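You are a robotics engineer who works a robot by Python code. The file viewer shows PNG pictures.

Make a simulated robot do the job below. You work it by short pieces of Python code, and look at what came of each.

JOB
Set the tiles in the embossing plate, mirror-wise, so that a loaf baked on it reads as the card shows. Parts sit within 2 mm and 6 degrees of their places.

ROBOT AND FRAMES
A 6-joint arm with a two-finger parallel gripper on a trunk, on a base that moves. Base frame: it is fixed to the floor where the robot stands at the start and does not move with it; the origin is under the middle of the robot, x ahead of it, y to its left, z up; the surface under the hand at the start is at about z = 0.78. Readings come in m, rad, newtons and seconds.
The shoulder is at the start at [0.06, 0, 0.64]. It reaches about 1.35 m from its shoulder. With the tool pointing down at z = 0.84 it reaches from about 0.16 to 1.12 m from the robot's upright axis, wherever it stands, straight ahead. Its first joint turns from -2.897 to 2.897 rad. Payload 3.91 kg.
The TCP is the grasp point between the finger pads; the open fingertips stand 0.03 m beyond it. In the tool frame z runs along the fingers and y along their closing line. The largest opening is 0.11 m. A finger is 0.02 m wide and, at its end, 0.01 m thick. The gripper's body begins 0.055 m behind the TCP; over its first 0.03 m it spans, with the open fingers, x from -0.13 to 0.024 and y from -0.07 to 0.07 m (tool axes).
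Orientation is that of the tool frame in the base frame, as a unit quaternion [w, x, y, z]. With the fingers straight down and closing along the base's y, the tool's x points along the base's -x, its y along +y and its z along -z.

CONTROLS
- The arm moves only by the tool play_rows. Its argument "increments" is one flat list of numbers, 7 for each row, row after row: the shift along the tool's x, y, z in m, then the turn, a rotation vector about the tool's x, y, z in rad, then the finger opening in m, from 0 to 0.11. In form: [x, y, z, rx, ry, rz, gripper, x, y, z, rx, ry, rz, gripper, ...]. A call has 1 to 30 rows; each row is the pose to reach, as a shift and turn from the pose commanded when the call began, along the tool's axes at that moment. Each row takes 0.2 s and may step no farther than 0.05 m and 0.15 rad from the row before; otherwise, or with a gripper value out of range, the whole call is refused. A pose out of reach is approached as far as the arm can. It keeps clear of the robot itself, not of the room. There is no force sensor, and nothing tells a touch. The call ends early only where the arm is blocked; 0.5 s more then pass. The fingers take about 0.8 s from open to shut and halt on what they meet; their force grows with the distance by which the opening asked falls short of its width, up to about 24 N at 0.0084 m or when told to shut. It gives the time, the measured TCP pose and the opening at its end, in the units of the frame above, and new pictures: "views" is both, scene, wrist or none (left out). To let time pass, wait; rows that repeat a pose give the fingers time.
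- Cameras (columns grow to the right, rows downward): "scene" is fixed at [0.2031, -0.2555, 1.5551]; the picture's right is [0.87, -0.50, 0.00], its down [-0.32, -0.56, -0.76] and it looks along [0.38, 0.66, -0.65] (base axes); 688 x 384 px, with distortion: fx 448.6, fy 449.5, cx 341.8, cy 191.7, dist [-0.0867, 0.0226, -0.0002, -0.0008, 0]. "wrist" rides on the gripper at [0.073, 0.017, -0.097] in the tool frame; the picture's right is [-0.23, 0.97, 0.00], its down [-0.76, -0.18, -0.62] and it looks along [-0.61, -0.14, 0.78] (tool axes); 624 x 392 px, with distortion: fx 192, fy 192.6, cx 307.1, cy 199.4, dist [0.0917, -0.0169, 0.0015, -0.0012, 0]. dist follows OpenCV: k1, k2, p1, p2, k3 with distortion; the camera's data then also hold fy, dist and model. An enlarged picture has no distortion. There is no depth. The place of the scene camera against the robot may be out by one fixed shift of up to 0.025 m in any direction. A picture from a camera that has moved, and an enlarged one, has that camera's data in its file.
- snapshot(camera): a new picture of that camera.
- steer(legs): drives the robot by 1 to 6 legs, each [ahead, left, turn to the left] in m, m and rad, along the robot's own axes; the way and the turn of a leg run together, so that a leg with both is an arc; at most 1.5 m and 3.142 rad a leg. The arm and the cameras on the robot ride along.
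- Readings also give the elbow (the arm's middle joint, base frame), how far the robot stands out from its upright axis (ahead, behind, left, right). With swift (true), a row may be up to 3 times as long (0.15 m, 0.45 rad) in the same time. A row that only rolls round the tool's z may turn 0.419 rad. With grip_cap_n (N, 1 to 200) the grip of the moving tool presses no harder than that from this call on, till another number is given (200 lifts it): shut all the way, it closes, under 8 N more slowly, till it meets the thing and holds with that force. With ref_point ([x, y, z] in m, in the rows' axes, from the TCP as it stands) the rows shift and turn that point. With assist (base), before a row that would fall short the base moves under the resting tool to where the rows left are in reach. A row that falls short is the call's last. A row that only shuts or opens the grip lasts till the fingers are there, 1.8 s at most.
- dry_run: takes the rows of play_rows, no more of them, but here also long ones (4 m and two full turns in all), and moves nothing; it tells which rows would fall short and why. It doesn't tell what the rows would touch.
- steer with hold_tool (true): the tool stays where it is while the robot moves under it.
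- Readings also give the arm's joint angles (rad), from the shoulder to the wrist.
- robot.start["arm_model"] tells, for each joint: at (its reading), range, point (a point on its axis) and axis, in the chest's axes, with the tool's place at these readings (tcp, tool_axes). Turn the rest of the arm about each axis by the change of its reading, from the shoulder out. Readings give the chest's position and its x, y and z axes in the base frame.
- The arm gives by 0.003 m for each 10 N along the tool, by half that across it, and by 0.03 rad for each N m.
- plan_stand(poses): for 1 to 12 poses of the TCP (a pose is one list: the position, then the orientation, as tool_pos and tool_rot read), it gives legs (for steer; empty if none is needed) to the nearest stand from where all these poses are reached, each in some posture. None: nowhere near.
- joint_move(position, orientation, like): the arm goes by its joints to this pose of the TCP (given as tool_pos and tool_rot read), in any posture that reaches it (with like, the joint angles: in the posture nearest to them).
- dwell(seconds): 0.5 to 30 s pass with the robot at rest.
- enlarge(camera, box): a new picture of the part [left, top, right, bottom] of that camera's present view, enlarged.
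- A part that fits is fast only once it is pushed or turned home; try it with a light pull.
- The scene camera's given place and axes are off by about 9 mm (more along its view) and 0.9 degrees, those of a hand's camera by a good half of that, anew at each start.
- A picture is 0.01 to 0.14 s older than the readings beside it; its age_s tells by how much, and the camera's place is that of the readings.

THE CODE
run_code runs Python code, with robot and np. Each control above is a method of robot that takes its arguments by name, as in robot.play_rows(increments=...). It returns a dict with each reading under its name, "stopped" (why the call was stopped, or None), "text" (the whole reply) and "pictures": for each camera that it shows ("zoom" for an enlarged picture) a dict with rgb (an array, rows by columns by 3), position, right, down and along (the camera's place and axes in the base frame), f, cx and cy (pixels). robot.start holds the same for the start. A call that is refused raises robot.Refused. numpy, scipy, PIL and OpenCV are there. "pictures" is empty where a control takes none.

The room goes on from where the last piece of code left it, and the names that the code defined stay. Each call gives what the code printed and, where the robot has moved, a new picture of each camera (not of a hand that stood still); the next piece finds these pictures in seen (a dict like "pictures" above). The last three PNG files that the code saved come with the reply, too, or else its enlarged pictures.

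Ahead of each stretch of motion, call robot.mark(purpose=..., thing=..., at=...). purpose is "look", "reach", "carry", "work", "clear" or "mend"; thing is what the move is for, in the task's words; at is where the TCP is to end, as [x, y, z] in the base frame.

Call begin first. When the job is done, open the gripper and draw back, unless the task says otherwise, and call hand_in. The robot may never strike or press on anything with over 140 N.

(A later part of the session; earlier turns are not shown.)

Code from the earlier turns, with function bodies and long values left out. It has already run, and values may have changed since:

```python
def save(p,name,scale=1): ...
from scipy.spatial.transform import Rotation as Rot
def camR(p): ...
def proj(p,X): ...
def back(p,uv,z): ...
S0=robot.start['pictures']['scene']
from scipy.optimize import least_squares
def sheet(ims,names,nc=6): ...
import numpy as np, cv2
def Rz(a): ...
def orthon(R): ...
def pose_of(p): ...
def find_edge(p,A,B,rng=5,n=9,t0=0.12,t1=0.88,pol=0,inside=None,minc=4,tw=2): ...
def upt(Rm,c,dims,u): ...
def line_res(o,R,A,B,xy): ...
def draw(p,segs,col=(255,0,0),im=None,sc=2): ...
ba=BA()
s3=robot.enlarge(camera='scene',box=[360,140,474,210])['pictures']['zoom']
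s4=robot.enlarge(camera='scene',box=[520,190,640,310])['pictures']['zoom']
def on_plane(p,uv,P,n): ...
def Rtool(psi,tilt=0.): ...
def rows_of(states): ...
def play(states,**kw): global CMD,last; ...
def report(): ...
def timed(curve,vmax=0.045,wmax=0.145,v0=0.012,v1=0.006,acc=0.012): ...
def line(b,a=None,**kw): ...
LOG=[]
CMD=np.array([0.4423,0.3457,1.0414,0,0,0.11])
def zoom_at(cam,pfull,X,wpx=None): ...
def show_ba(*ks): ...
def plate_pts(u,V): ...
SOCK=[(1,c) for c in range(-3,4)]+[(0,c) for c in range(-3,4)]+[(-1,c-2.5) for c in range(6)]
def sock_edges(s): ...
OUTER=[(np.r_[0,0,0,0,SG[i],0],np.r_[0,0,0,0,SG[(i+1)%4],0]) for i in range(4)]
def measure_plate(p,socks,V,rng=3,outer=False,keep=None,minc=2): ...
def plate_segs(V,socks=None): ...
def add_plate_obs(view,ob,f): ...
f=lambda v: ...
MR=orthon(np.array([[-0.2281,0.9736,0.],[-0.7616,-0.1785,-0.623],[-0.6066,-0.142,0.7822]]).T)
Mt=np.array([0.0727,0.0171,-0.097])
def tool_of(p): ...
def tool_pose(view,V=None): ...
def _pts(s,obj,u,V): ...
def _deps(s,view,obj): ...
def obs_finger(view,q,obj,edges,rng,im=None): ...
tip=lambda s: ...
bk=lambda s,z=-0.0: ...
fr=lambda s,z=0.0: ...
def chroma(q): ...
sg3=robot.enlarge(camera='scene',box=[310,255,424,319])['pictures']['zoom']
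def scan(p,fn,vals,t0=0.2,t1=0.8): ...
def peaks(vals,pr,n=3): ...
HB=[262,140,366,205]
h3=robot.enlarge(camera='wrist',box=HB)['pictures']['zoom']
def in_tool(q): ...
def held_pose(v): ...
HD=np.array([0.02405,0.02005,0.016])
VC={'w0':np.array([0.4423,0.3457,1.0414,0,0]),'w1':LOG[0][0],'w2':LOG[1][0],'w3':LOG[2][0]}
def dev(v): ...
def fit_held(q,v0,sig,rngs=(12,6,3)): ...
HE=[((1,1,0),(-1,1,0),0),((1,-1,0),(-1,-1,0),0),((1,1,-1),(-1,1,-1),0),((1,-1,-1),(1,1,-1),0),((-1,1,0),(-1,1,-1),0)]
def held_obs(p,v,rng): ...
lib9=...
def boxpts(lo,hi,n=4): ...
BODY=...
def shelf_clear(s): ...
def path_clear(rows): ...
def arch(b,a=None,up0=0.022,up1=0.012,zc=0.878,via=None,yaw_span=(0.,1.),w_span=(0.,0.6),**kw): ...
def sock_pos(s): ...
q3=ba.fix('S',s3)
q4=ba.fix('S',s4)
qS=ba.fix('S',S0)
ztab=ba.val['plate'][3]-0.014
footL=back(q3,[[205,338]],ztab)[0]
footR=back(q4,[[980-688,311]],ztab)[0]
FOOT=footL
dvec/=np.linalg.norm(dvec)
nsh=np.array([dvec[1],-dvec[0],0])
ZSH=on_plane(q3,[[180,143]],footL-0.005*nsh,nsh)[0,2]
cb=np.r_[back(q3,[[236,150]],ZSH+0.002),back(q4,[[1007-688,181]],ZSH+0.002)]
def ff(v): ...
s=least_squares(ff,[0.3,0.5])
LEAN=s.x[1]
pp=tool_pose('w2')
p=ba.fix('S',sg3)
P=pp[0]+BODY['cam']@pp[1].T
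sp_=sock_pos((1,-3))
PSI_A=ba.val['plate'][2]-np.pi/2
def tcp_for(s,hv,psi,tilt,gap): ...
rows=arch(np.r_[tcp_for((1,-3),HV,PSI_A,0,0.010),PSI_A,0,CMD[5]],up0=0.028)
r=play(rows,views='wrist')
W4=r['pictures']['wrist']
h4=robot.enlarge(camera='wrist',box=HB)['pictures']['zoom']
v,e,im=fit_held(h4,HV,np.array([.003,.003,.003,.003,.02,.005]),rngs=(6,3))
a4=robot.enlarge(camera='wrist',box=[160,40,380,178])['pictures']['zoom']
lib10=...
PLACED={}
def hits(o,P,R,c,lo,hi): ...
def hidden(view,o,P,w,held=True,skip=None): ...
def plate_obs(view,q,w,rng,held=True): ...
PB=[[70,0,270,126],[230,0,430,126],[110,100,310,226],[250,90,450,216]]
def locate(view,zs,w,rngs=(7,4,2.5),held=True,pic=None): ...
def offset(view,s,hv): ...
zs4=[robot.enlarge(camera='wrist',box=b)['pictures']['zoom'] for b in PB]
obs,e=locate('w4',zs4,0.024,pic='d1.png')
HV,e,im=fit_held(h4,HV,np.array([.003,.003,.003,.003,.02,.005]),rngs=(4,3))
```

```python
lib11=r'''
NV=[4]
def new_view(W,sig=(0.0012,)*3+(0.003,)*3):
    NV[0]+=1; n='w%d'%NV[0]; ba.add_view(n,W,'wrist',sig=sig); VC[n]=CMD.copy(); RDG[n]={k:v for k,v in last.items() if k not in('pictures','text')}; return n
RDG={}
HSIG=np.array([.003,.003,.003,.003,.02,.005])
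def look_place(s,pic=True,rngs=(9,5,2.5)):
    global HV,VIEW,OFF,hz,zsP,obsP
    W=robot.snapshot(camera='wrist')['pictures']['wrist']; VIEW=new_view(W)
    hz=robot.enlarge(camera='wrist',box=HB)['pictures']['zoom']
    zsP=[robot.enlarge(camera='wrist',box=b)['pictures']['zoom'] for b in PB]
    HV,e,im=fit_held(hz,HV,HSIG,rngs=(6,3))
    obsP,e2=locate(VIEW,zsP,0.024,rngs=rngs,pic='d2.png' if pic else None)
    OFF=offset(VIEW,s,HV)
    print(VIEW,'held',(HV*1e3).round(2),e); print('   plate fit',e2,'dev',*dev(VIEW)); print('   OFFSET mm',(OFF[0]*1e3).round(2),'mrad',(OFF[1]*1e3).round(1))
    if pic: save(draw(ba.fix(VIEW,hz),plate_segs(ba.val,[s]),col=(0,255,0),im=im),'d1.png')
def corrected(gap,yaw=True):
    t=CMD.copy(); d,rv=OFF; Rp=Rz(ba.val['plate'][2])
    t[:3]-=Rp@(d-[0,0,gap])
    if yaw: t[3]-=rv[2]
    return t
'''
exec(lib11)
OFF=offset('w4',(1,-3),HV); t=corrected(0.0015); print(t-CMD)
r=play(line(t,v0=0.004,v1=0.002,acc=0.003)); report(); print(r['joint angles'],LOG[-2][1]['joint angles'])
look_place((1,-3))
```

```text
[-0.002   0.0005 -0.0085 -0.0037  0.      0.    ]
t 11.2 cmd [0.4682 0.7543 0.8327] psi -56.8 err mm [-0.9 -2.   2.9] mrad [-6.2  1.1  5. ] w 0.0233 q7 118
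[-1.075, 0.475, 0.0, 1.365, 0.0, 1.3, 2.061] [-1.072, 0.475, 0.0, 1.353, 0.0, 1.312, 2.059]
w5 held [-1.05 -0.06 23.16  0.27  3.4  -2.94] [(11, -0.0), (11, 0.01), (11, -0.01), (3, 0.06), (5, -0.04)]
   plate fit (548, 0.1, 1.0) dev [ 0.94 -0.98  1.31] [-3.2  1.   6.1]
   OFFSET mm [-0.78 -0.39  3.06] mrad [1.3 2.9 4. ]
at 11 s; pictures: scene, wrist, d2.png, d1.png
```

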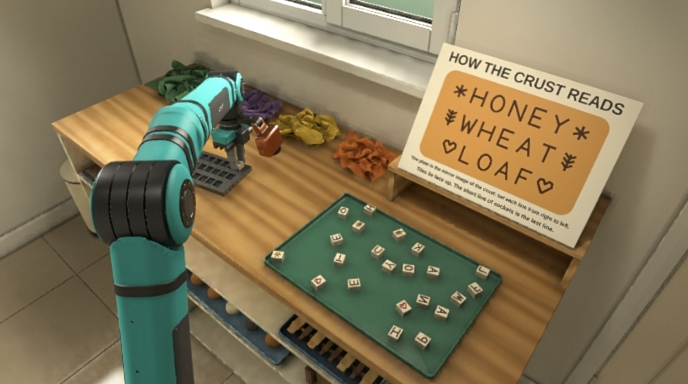

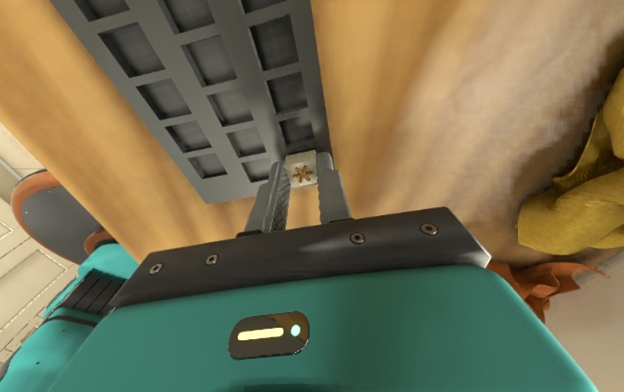

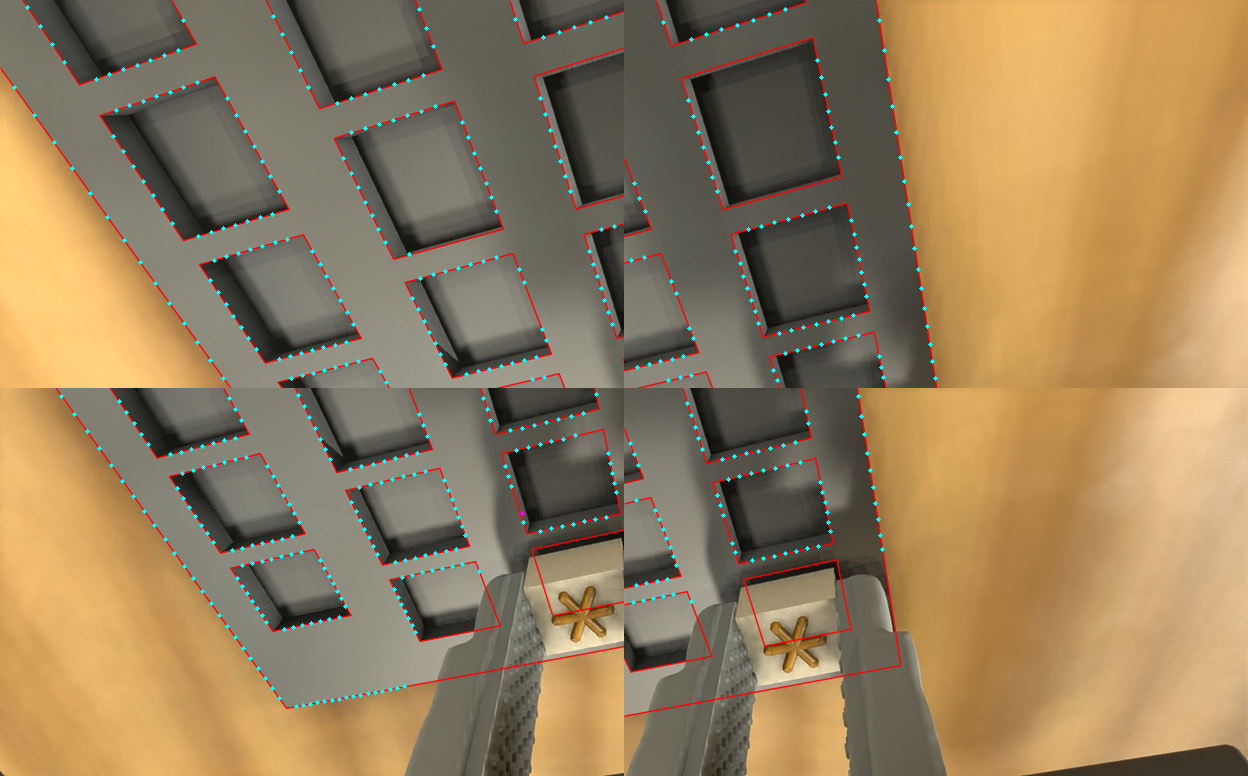

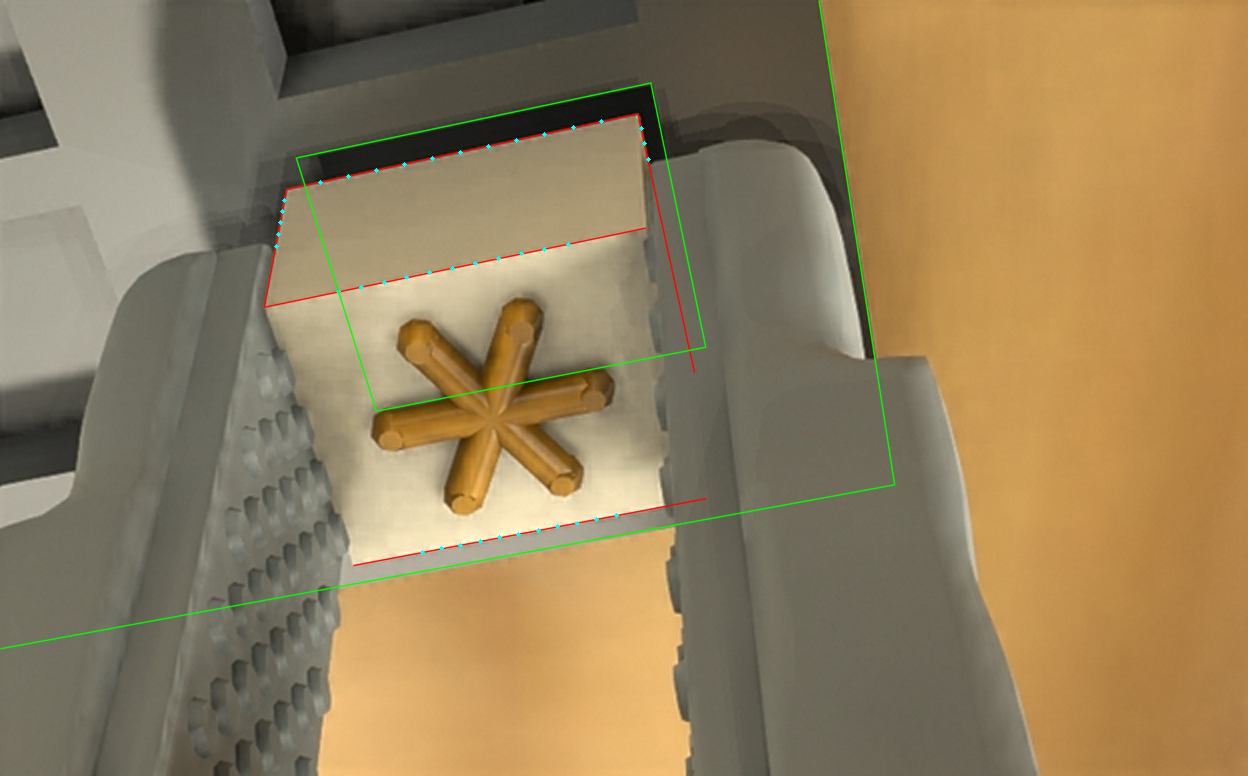

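```python
AM=robot.start['arm_model']; CH=np.array(robot.start['chest position']); CR=orthon(np.array(robot.start['chest axes']).T)
JI=[0,1,3,4,5,6]
Q0=np.array(AM['at'])[JI]; JP=np.array(AM['point'])[JI]; JA=np.array(AM['axis'])[JI]; JA/=np.linalg.norm(JA,axis=1)[:,None]
def fk(q):
    R=np.eye(3); t=np.zeros(3); ax=[]; ps=[]
    for i in range(6):
        ax.append(CR@R@JA[i]); ps.append(CH+CR@(R@JP[i]+t))
        Ri=Rot.from_rotvec(JA[i]*(q[i]-Q0[i])).as_matrix(); t=t+R@(JP[i]-Ri@JP[i]); R=R@Ri
    p=CH+CR@(R@np.array(AM['tcp'])+t); Rt=CR@R@orthon(np.array(AM['tool_axes']).T)
    J=np.array([np.r_[np.cross(a,p-o),a] for a,o in zip(ax,ps)]).T
    return p,Rt,J
def ik(s,q):
    q=np.array(q,float); Rt=Rtool(s[3],s[4])
    for _ in range(20):
        p,R,J=fk(q); e=np.r_[s[:3]-p,Rot.from_matrix(Rt@R.T).as_rotvec()]; q+=np.linalg.solve(J,e)
        if abs(e).max()<1e-8: break
    return q
RD_={'w0':robot.start,'w1':LOG[0][1],'w2':LOG[1][1],'w3':LOG[2][1],'w4':LOG[3][1],'w5':LOG[4][1]}
qp=None
for k,rd in RD_.items():
    qr=np.array(rd['joint angles'])[JI]; qc=ik(VC[k],qr); J=fk(qc)[2]; d=np.r_[dev(k)[0],dev(k)[1]]
    print(k,'dq_cmd',None if qp is None else ((qc-qp)*1e3).round(1),'\n    dev q (vision)',np.linalg.solve(J,d).round(2),' reading-cmd',((qr-qc)*1e3).round(1)); qp=qc
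print(J.round(3))
qq=ik(rows[-1],qc)
for a in rows[-4:]: print((ik(a,qc)-qq)*1e3)
```

```text
w0 dq_cmd None 
    dev q (vision) [ 2.11  0.95  0.15  1.   -2.53 -3.37]  reading-cmd [ 1.6 -4.   1.3  0.   0.  -1.5]
w1 dq_cmd [ 244.    -7.7  183.3    0.  -175.6 -732.7] 
    dev q (vision) [ 1.68  0.31 -0.91 -0.   -2.8  -3.98]  reading-cmd [ 0.6 -5.2 -0.1  0.  -2.4 -1.8]
w2 dq_cmd [  85.9   53.1  131.5    0.  -184.7 -363.3] 
    dev q (vision) [ 0.01 -0.54 -1.62  1.28  0.58 -0.83]  reading-cmd [-2.3 -5.4  0.4  0.   1.3  1.5]
w3 dq_cmd [  1.8  16.9  34.3   0.  -51.2  -1.8] 
    dev q (vision) [ 2.38 -0.77 -1.66  0.75  2.47 -2.52]  reading-cmd [ 1.9 -7.2  0.1  0.   3.5 -1.7]
w4 dq_cmd [-669.1  557.2 -768.8   -0.   211.6 2423.8] 
    dev q (vision) [ 1.51  1.87 -2.45 -0.24  3.3  -3.45]  reading-cmd [  0.  -10.4   7.9   0.    0.8  -1.5]
w5 dq_cmd [ -2.3   1.9  12.8   0.  -14.7   6. ] 
    dev q (vision) [ 1.35  0.01 -2.45 -0.67  5.73 -7.27]  reading-cmd [ -0.7 -12.3   7.1   0.    3.5  -5.4]
[[ 0.754  0.092 -0.147 -0.174 -0.098 -0.   ]
 [-0.409  0.17  -0.271  0.094 -0.18  -0.   ]
 [-0.    -0.858 -0.539 -0.     0.     0.   ]
 [-0.    -0.879 -0.879  0.459 -0.879 -0.   ]
 [ 0.     0.476  0.476  0.846  0.476 -0.   ]
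 [-1.     0.     0.    -0.271 -0.    -1.   ]]
[  31.5199  -75.0404   55.3204   -0.0017   19.72   -174.5398]
[  9.2704 -27.6801  -4.27    -0.0028  31.9501 -52.6592]
[ -0.0009  -3.3243 -15.092   -0.0016  18.4163  -0.0016]
[0. 0. 0. 0. 0. 0.]
at 11 s; pictures: none, as the robot has not moved
```

```python
last=robot.dwell(seconds=0.6); report(); print(last['joint angles'])
look_place((1,-3),pic=False)
def jdev(k):
    qr=np.array(RDG[k]['joint angles'])[JI]; qc=ik(VC[k],qr); J=fk(qc)[2]
    return qc,np.linalg.solve(J,np.r_[dev(k)[0],dev(k)[1]]).round(2)
print(jdev(VIEW))
```

```text
t 11.8 cmd [0.4682 0.7543 0.8327] psi -56.8 err mm [ 0.8 -0.5  2.2] mrad [-6.2  1.1  5. ] w 0.0233 q7 118
[-1.073, 0.476, 0.0, 1.367, 0.0, 1.299, 2.061]
w6 held [-1.06 -0.06 23.17  0.28  3.33 -2.72] [(11, 0.0), (11, 0.0), (11, -0.01), (3, 0.06), (5, -0.04)]
   plate fit (544, 0.1, 1.0) dev [ 1.28 -1.08  0.55] [-3.  1.  6.]
   OFFSET mm [-0.56 -0.67  2.29] mrad [1.4 2.8 3.7]
(array([-1.0743,  0.4873,  1.3579, -0.    ,  1.2965,  2.0664]), array([ 1.78,  0.34, -1.56, -0.57,  4.34, -7.63]))
at 12 s; pictures: scene, wrist, 098_zoom.png, 099_zoom.png, 100_zoom.png
```

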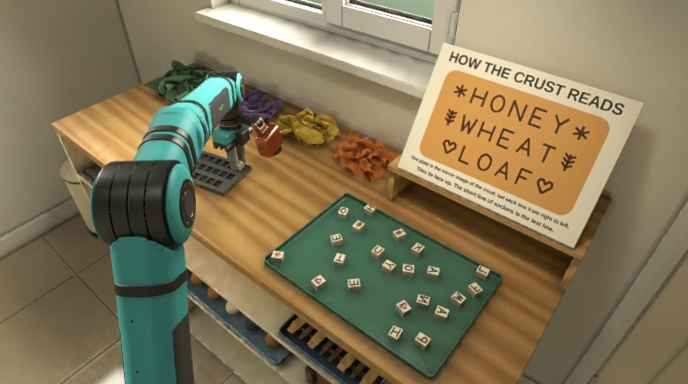

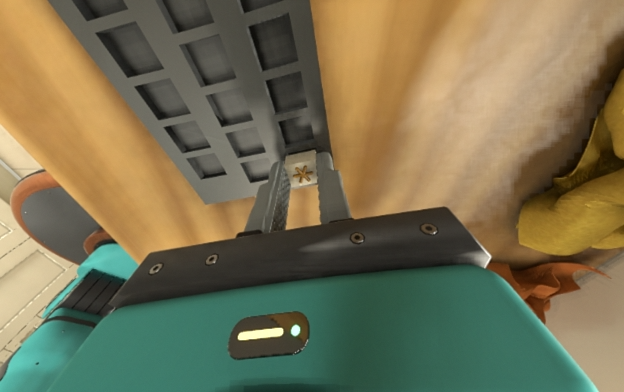

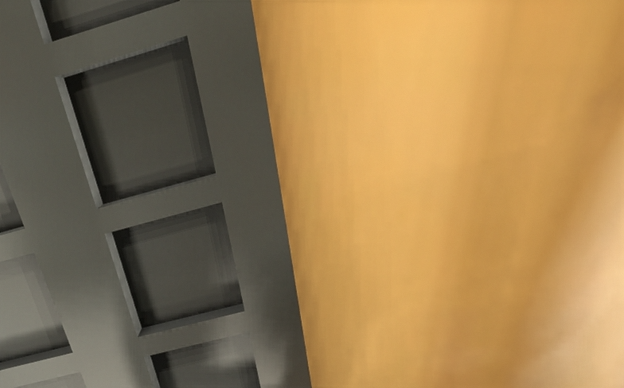

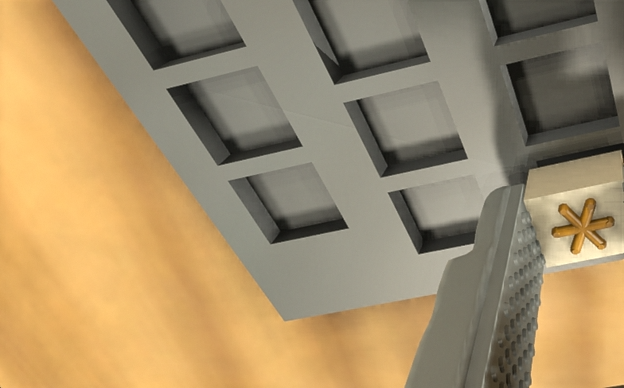

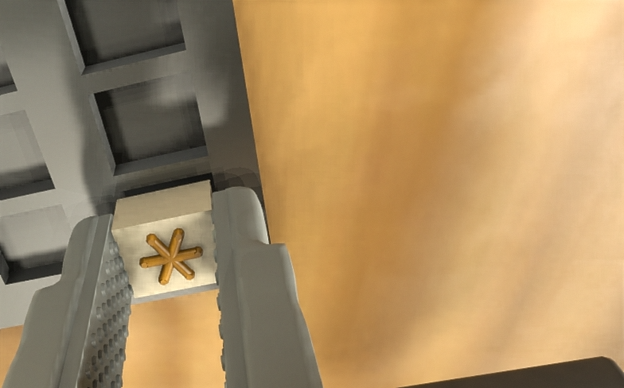

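```python
t=corrected(0.0008,yaw=False); print(t-CMD)
r=play([t,t]); report()
look_place((1,-3),pic=True); print(jdev(VIEW))
```

```text
[ 0.0001  0.0009 -0.0015  0.      0.      0.    ]
t 12.7 cmd [0.4683 0.7551 0.8312] psi -56.8 err mm [-0.7 -0.9  1.9] mrad [-6.2  1.1  5. ] w 0.0233 q7 118
w7 held [-1.08 -0.07 23.2   0.25  2.65 -2.71] [(11, -0.01), (11, 0.02), (11, -0.02), (3, 0.05), (5, -0.06)]
   plate fit (548, 0.1, 0.98) dev [ 0.83 -0.43  1.19] [-2.9  0.8  5.9]
   OFFSET mm [-0.01  0.77  1.4 ] mrad [0.7 2.5 3.6]
(array([-1.0747,  0.4892,  1.3576, -0.    ,  1.2949,  2.0668]), array([ 0.93,  0.69, -3.3 , -0.7 ,  5.54, -6.64]))
at 13 s; pictures: scene, wrist, d2.png, d1.png
```

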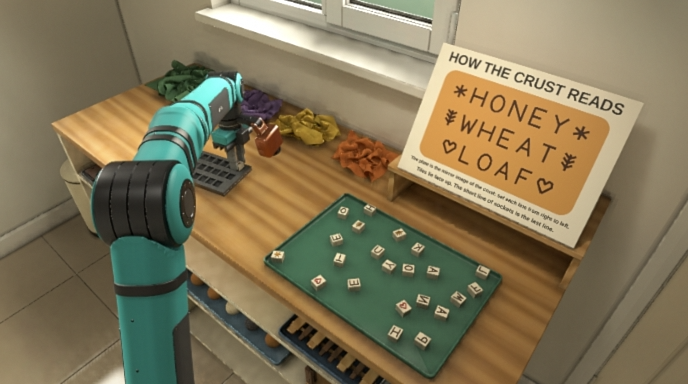

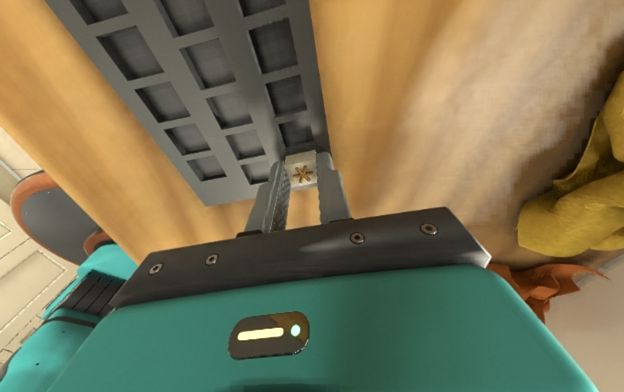

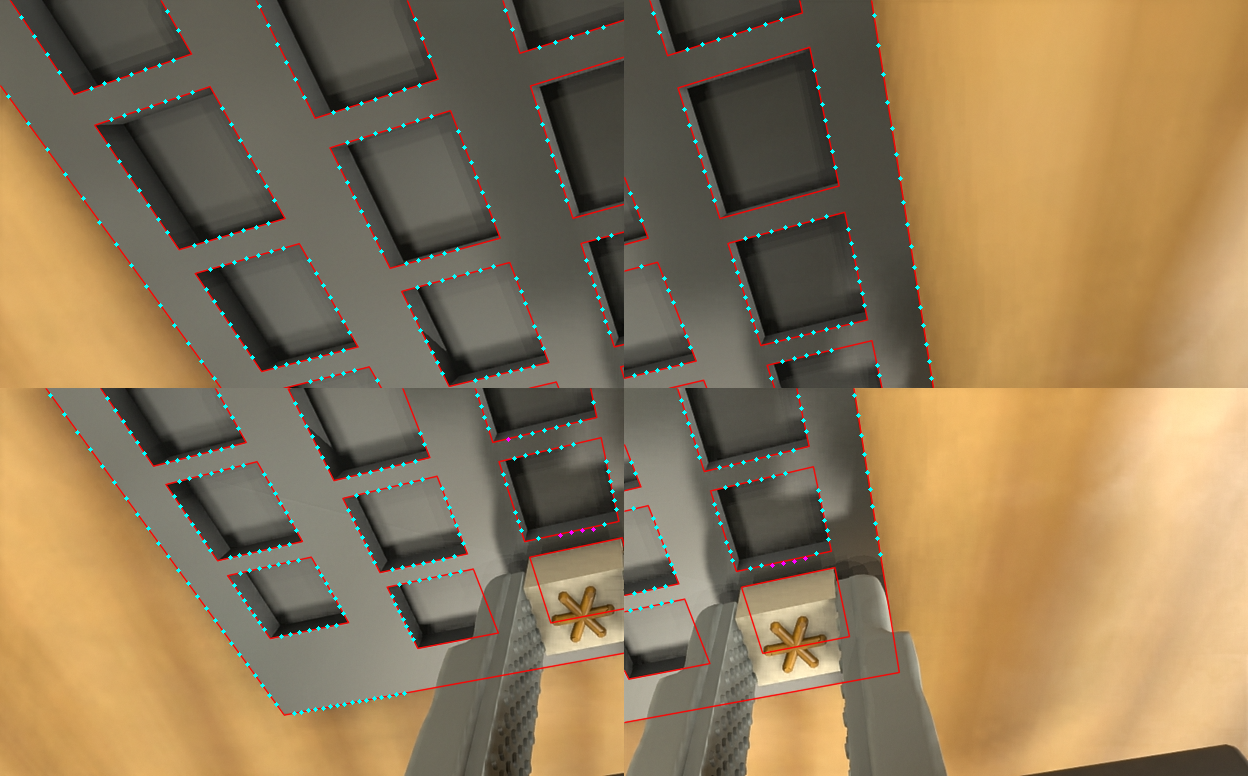

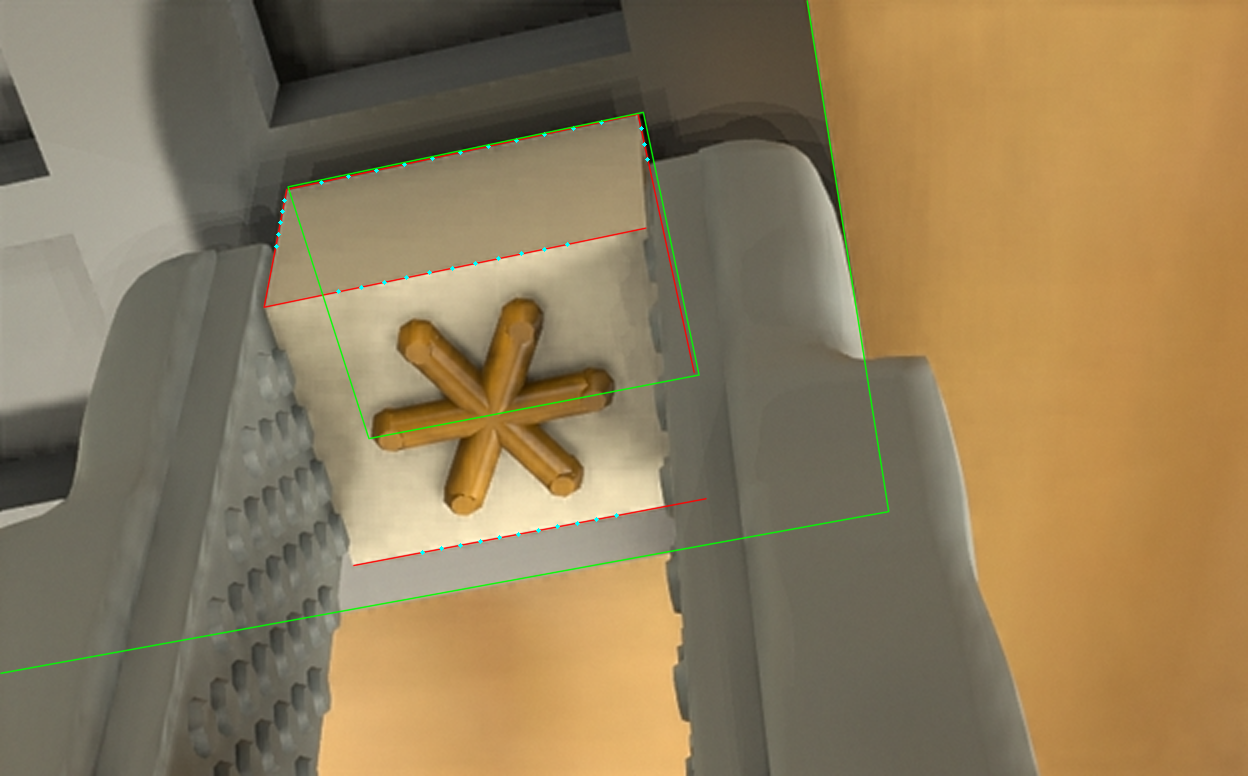

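```python
Rp=Rz(ba.val['plate'][2])
t1=CMD.copy(); t1[:3]+=Rp@np.array([-0.00005,-0.00055,-0.0005])
t2=t1.copy(); t2[2]-=0.0012
t3=t2.copy(); t3[2]-=0.002
r=play([t1,t2,t3]); report()
look_place((1,-3),pic=True); print(jdev(VIEW))
```

```text
t 13.4 cmd [0.4686 0.7547 0.8275] psi -56.8 err mm [ 0.6 -0.7  4.5] mrad [-4.5  0.1  5. ] w 0.0233 q7 118
w8 held [-1.09 -0.08 23.22  0.26  2.66 -2.49] [(11, -0.01), (11, 0.01), (11, -0.01), (3, 0.04), (5, -0.05)]
   plate fit (549, 0.09, 1.0) dev [ 1.22 -0.15  3.55] [-2.6 -0.   5.6]
   OFFSET mm [0.43 0.22 0.04] mrad [0.5 1.7 3.1]
(array([-1.0742,  0.49  ,  1.3632, -0.    ,  1.2884,  2.0663]), array([ 1.04,  0.36, -7.17, -1.29,  9.09, -6.28]))
at 13 s; pictures: scene, wrist, d2.png, d1.png
```

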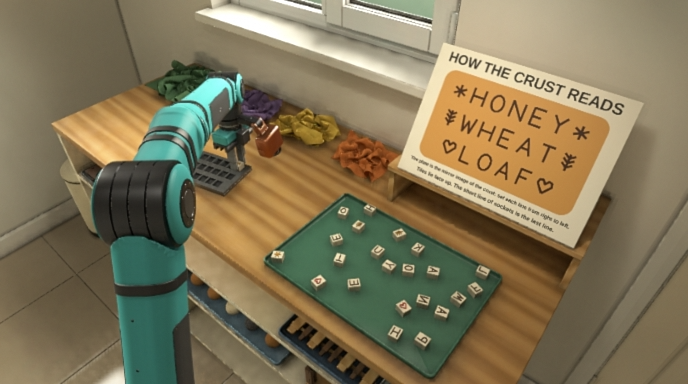

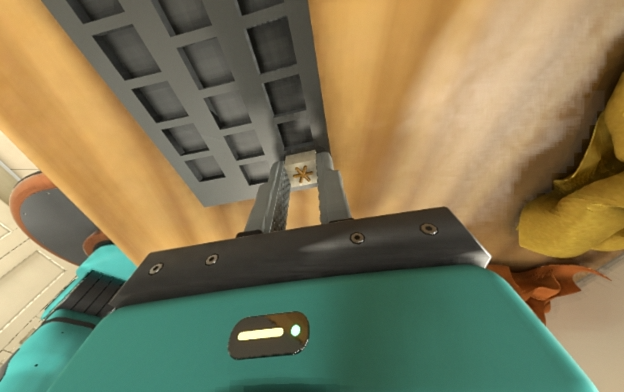

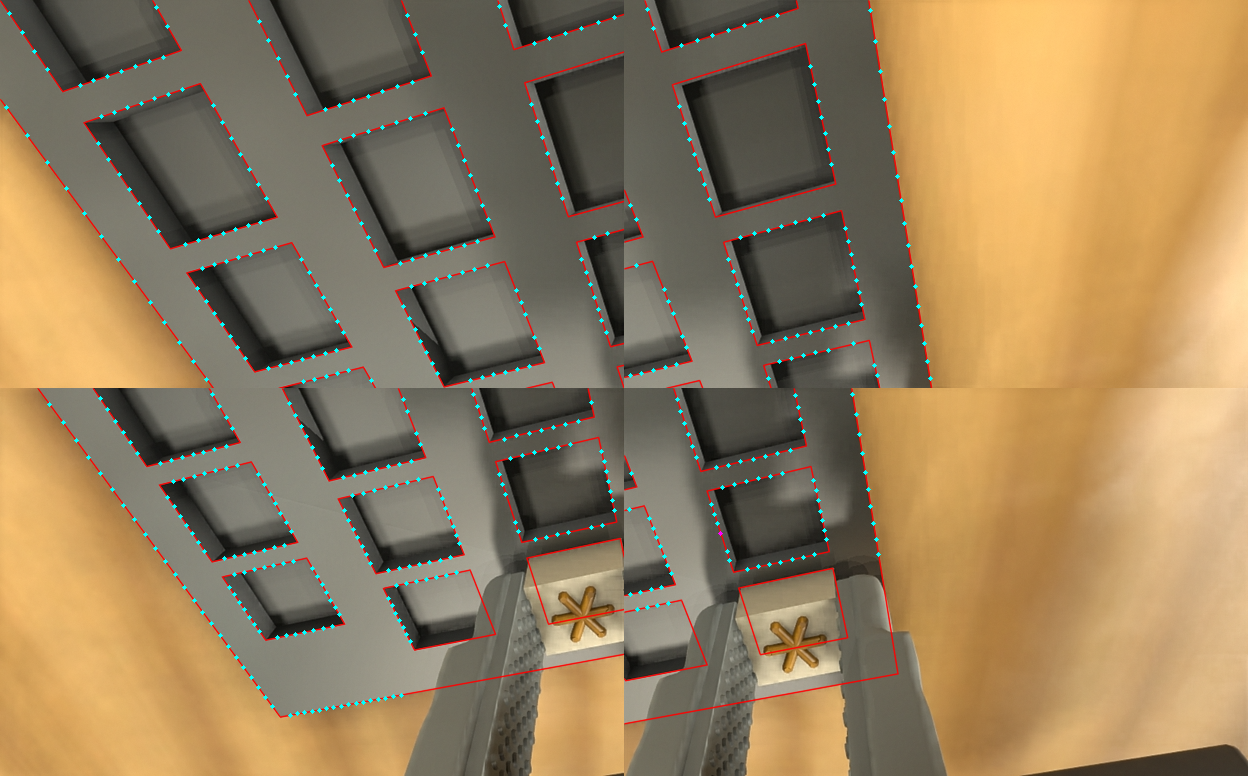

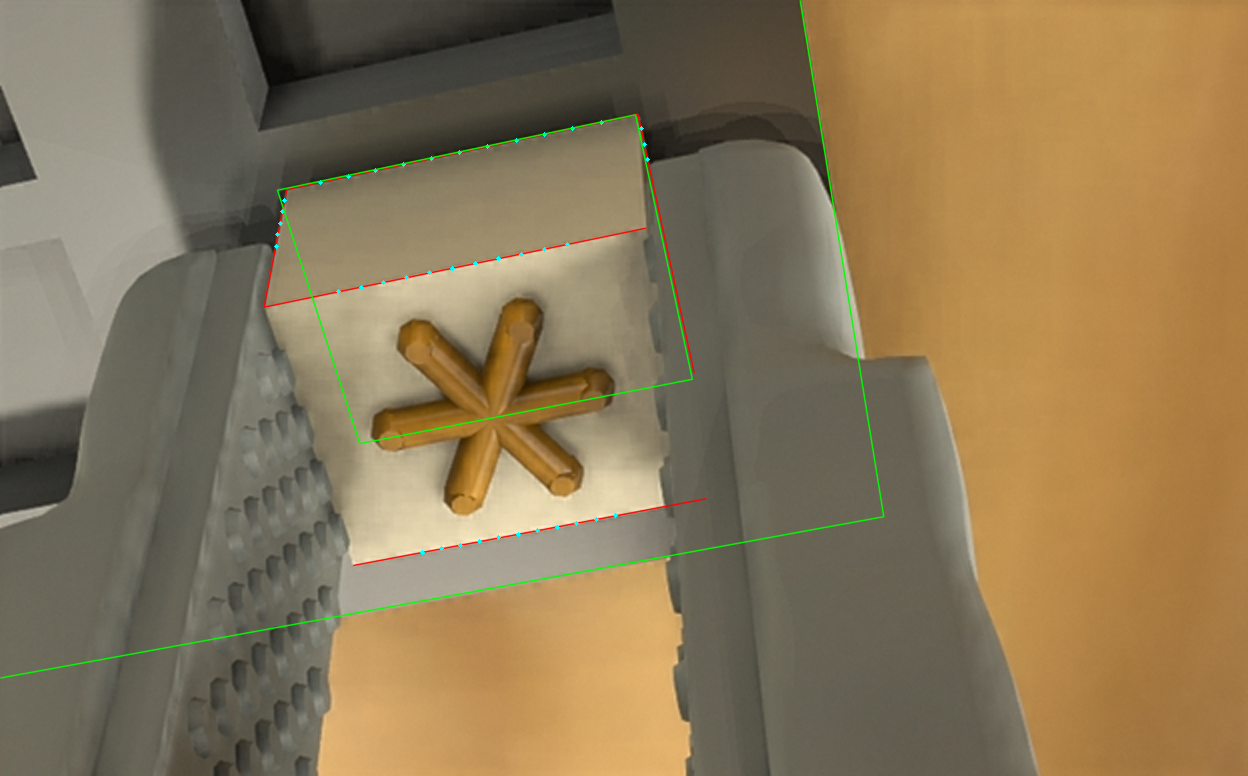

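```python
t1=CMD.copy(); t1[:3]+=Rp@np.array([-0.0005,-0.00022,0.0003])
t2=CMD.copy(); t2[:3]+=Rp@np.array([-0.0009,-0.0004,0.0])
r=play([t1,t2]); report()
look_place((1,-3),pic=True); print(jdev(VIEW))
```

```text
t 14.0 cmd [0.468  0.7538 0.8275] psi -56.8 err mm [ 1.5 -1.1  2.2] mrad [-6.2  1.1  5. ] w 0.0233 q7 118
w9 held [ -1.95  -0.63  24.72   1.16 -17.3   -1.44] [(11, 0.02), (11, -0.01), (5, -0.01), (5, -0.09), (5, -0.01)]
   plate fit (536, 0.1, 0.99) dev [ 1.84 -0.1   1.2 ] [-3.   1.3  5.8]
   OFFSET mm [-0.54 -1.65 -3.79] mrad [-19.1   3.9   2.3]
(array([-1.0742,  0.4883,  1.366 , -0.    ,  1.2874,  2.0663]), array([ 1.87,  2.14, -5.64, -0.3 ,  6.76, -7.59]))
at 14 s; pictures: scene, wrist, d2.png, d1.png
```

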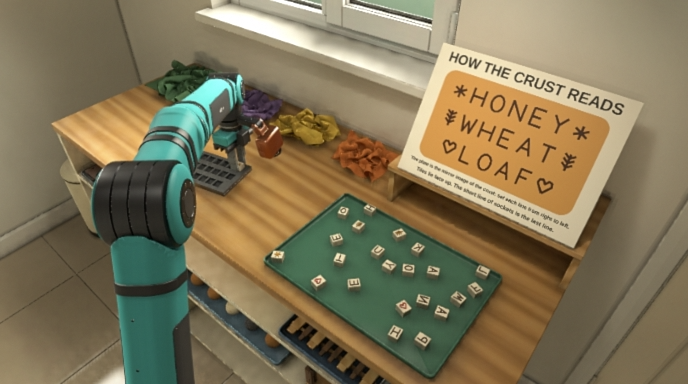

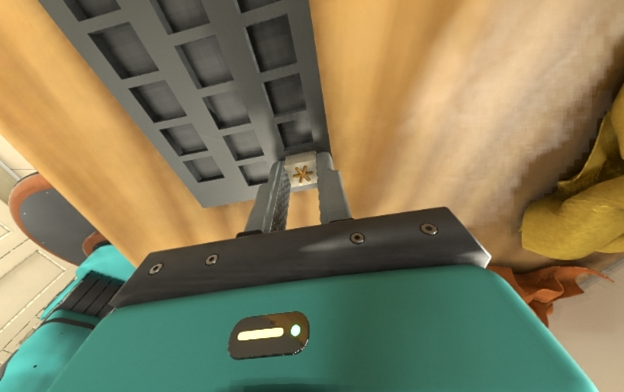

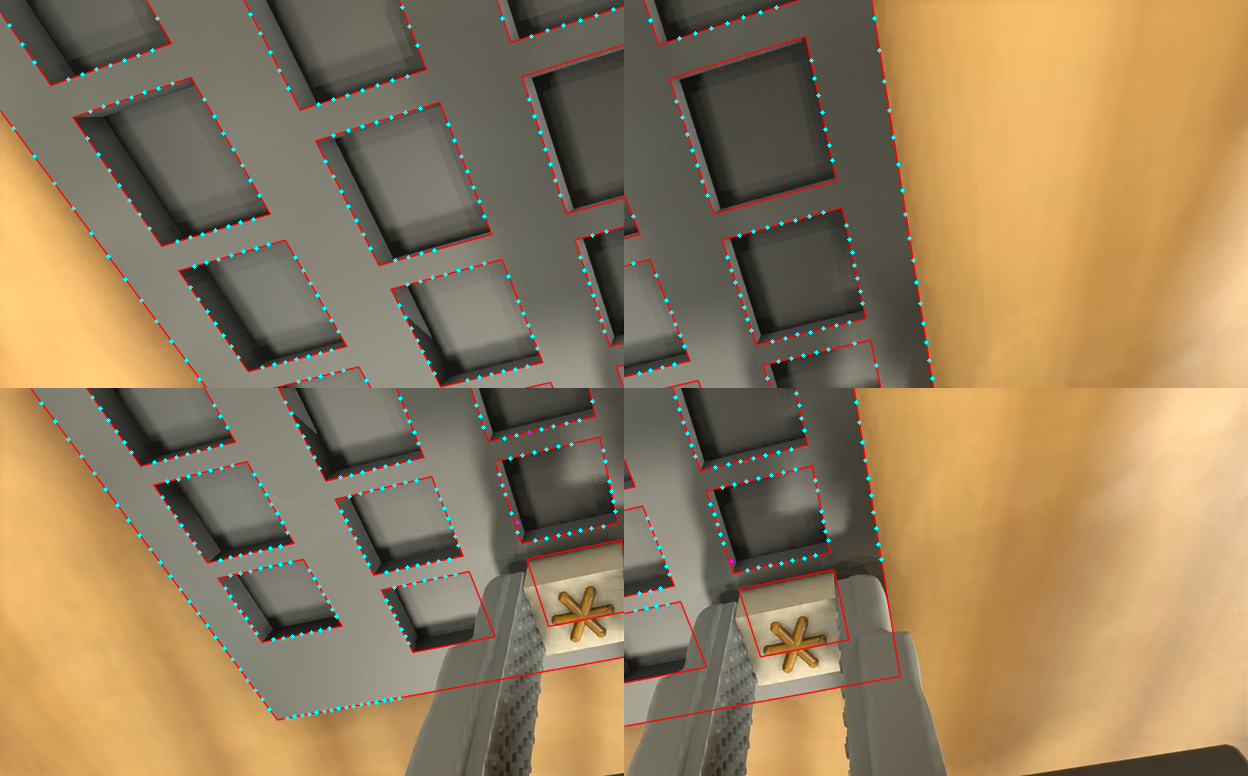

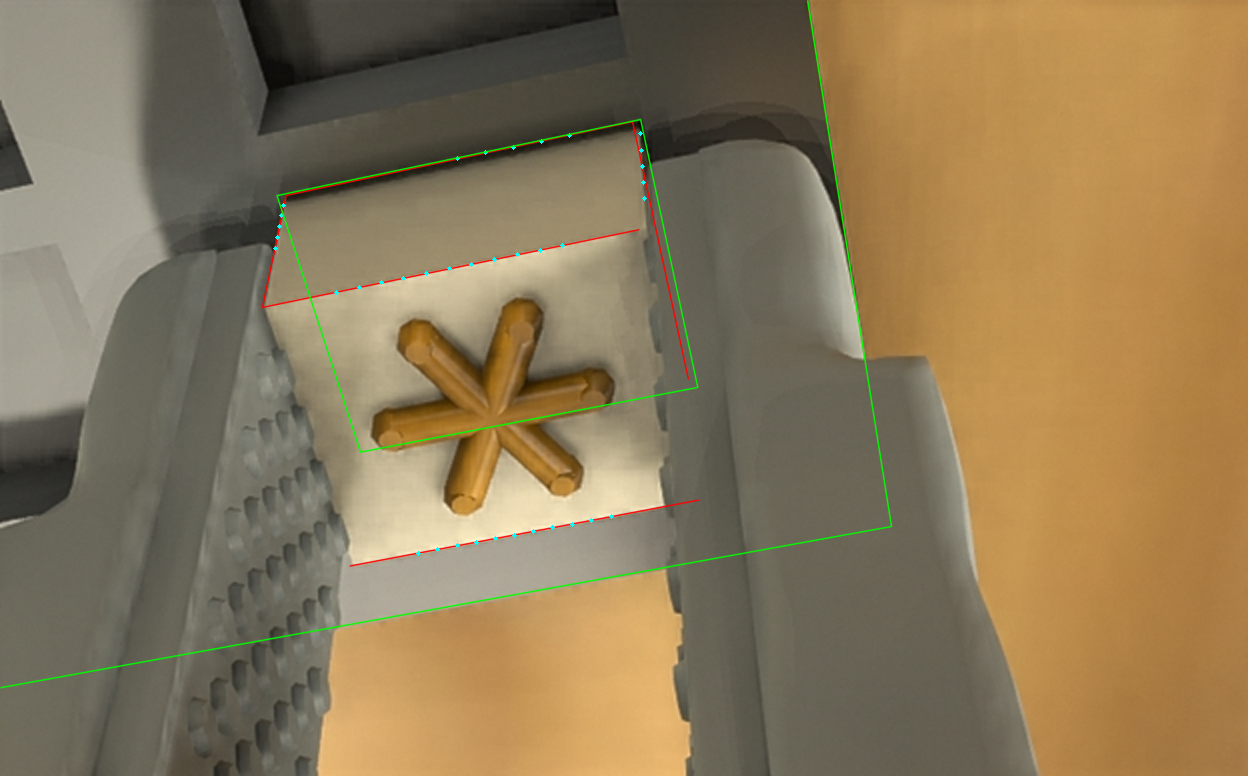

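```python
HV=np.array([-1.08,-0.07,23.2,0.25,2.65,-2.7])*1e-3
lib12=r'''
def slip(q,hv):
    """shift of the held tile's two top edges in the picture, px (about 7 px per mm)"""
    p=in_tool(q); ob=held_obs(p,hv,10); Rm,c=held_pose(hv)
    r=p['f']*line_res(*pose_of(p),upt(Rm,c,HD,ob[:,:3]),upt(Rm,c,HD,ob[:,3:6]),ob[:,6:8])
    return [round(float(np.median(r[ob[:,8]==i])),2) if (ob[:,8]==i).any() else None for i in (0,1)]
def look_in(s,pic=True,rngs=(9,5,2.5)):
    global VIEW,OFF,hz,zsP,obsP,SLIP
    W=robot.snapshot(camera='wrist')['pictures']['wrist']; VIEW=new_view(W)
    hz=robot.enlarge(camera='wrist',box=HB)['pictures']['zoom']
    zsP=[robot.enlarge(camera='wrist',box=b)['pictures']['zoom'] for b in PB]
    obsP,e2=locate(VIEW,zsP,0.024,rngs=rngs)
    OFF=offset(VIEW,s,HV); SLIP=slip(hz,HV)
    print(VIEW,'slip px',SLIP,'plate fit',e2,'dev',*dev(VIEW)); print('   OFFSET mm',(OFF[0]*1e3).round(2),'mrad',(OFF[1]*1e3).round(1))
    if pic: save(draw(ba.fix(VIEW,hz),plate_segs(ba.val,[s]),col=(0,255,0)),'d1.png')
'''
exec(lib12)
OFF=offset(VIEW,(1,-3),HV); print(OFF)
t=CMD.copy(); t[2]-=OFF[0][2]+0.007+0.003
r=play(line(t,v0=0.003,v1=0.002,acc=0.001)); report()
look_in((1,-3))
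```

```text
(array([ 0.    , -0.0005, -0.0023]), array([0.0009, 0.003 , 0.0035]))
t 15.1 cmd [0.468  0.7538 0.8198] psi -56.8 err mm [ 0.9 -0.9  7. ] mrad [ 3.5 -1.9 -2.2] w 0.0233 q7 118
w10 slip px [0.06, 0.06] plate fit (538, 0.1, 1.0) dev [ 1.2  -0.18  5.  ] [ 2.7 -2.4  2.1]
   OFFSET mm [-0.3  -0.07 -6.2 ] mrad [ 3.6 -3.2 -0.2]
at 15 s; pictures: scene, wrist, d1.png
```

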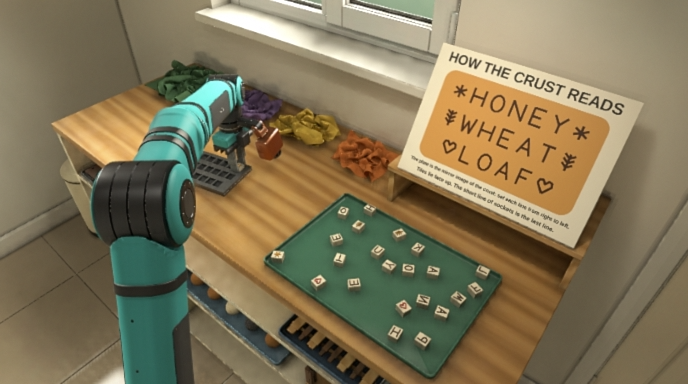

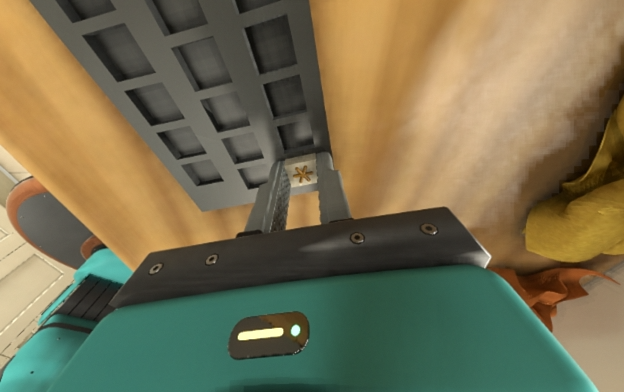

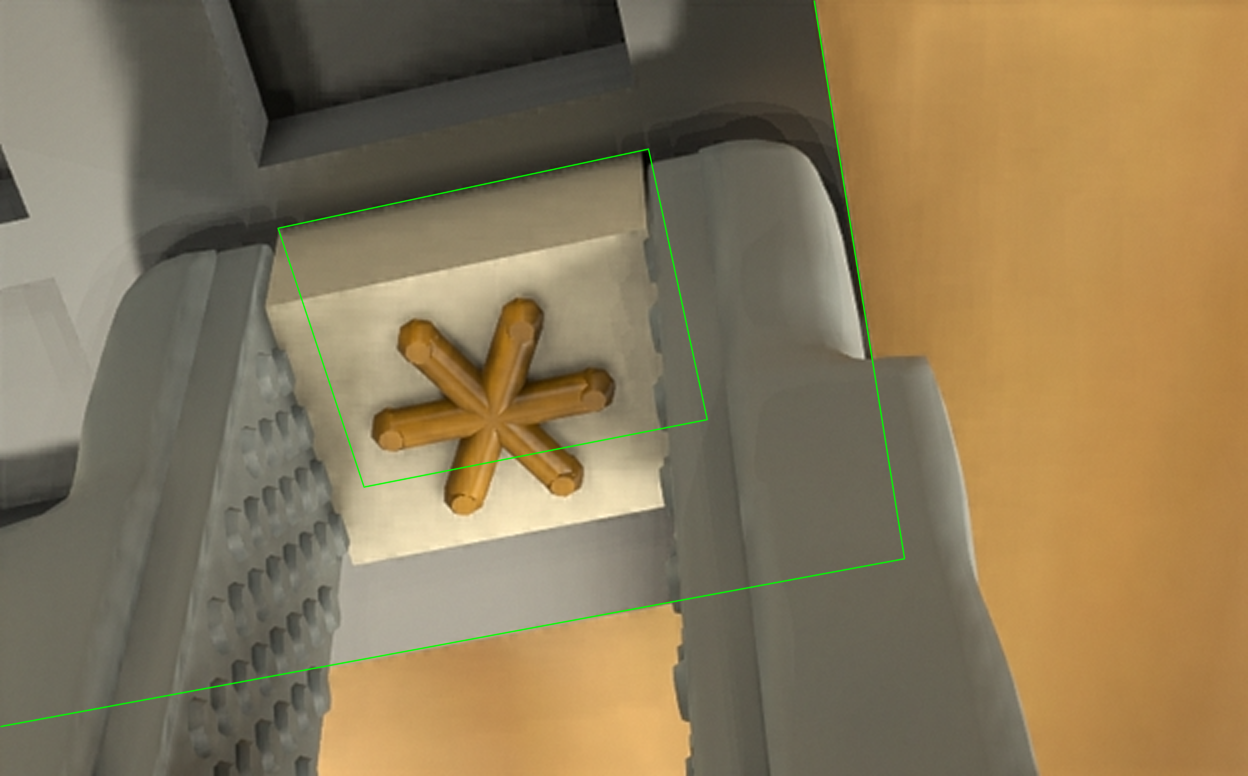

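```python
robot.mark(purpose='work',thing='star tile, press home',at=[float(CMD[0]),float(CMD[1]),0.824])
t=CMD.copy(); t[2]-=0.0035
r=play(line(t,v0=0.002,v1=0.002,acc=0.001)); report()
look_in((1,-3))
sz=zoom_at('scene',ba.fix('S',S0),sock_pos((1,-3))); save(sz,'d2.png',2)
```

```text
t 15.8 cmd [0.468  0.7538 0.8163] psi -56.8 err mm [ 1.  -0.9 10.4] mrad [ 3.5 -1.9 -2.2] w 0.0233 q7 118
w11 slip px [0.04, 0.04] plate fit (538, 0.1, 1.0) dev [ 1.3  -0.23  8.45] [ 3.6 -2.3  1. ]
   OFFSET mm [-0.23 -0.13 -6.26] mrad [ 4.4 -3.6 -1.3]
at 16 s; pictures: scene, wrist, d1.png, d2.png
```

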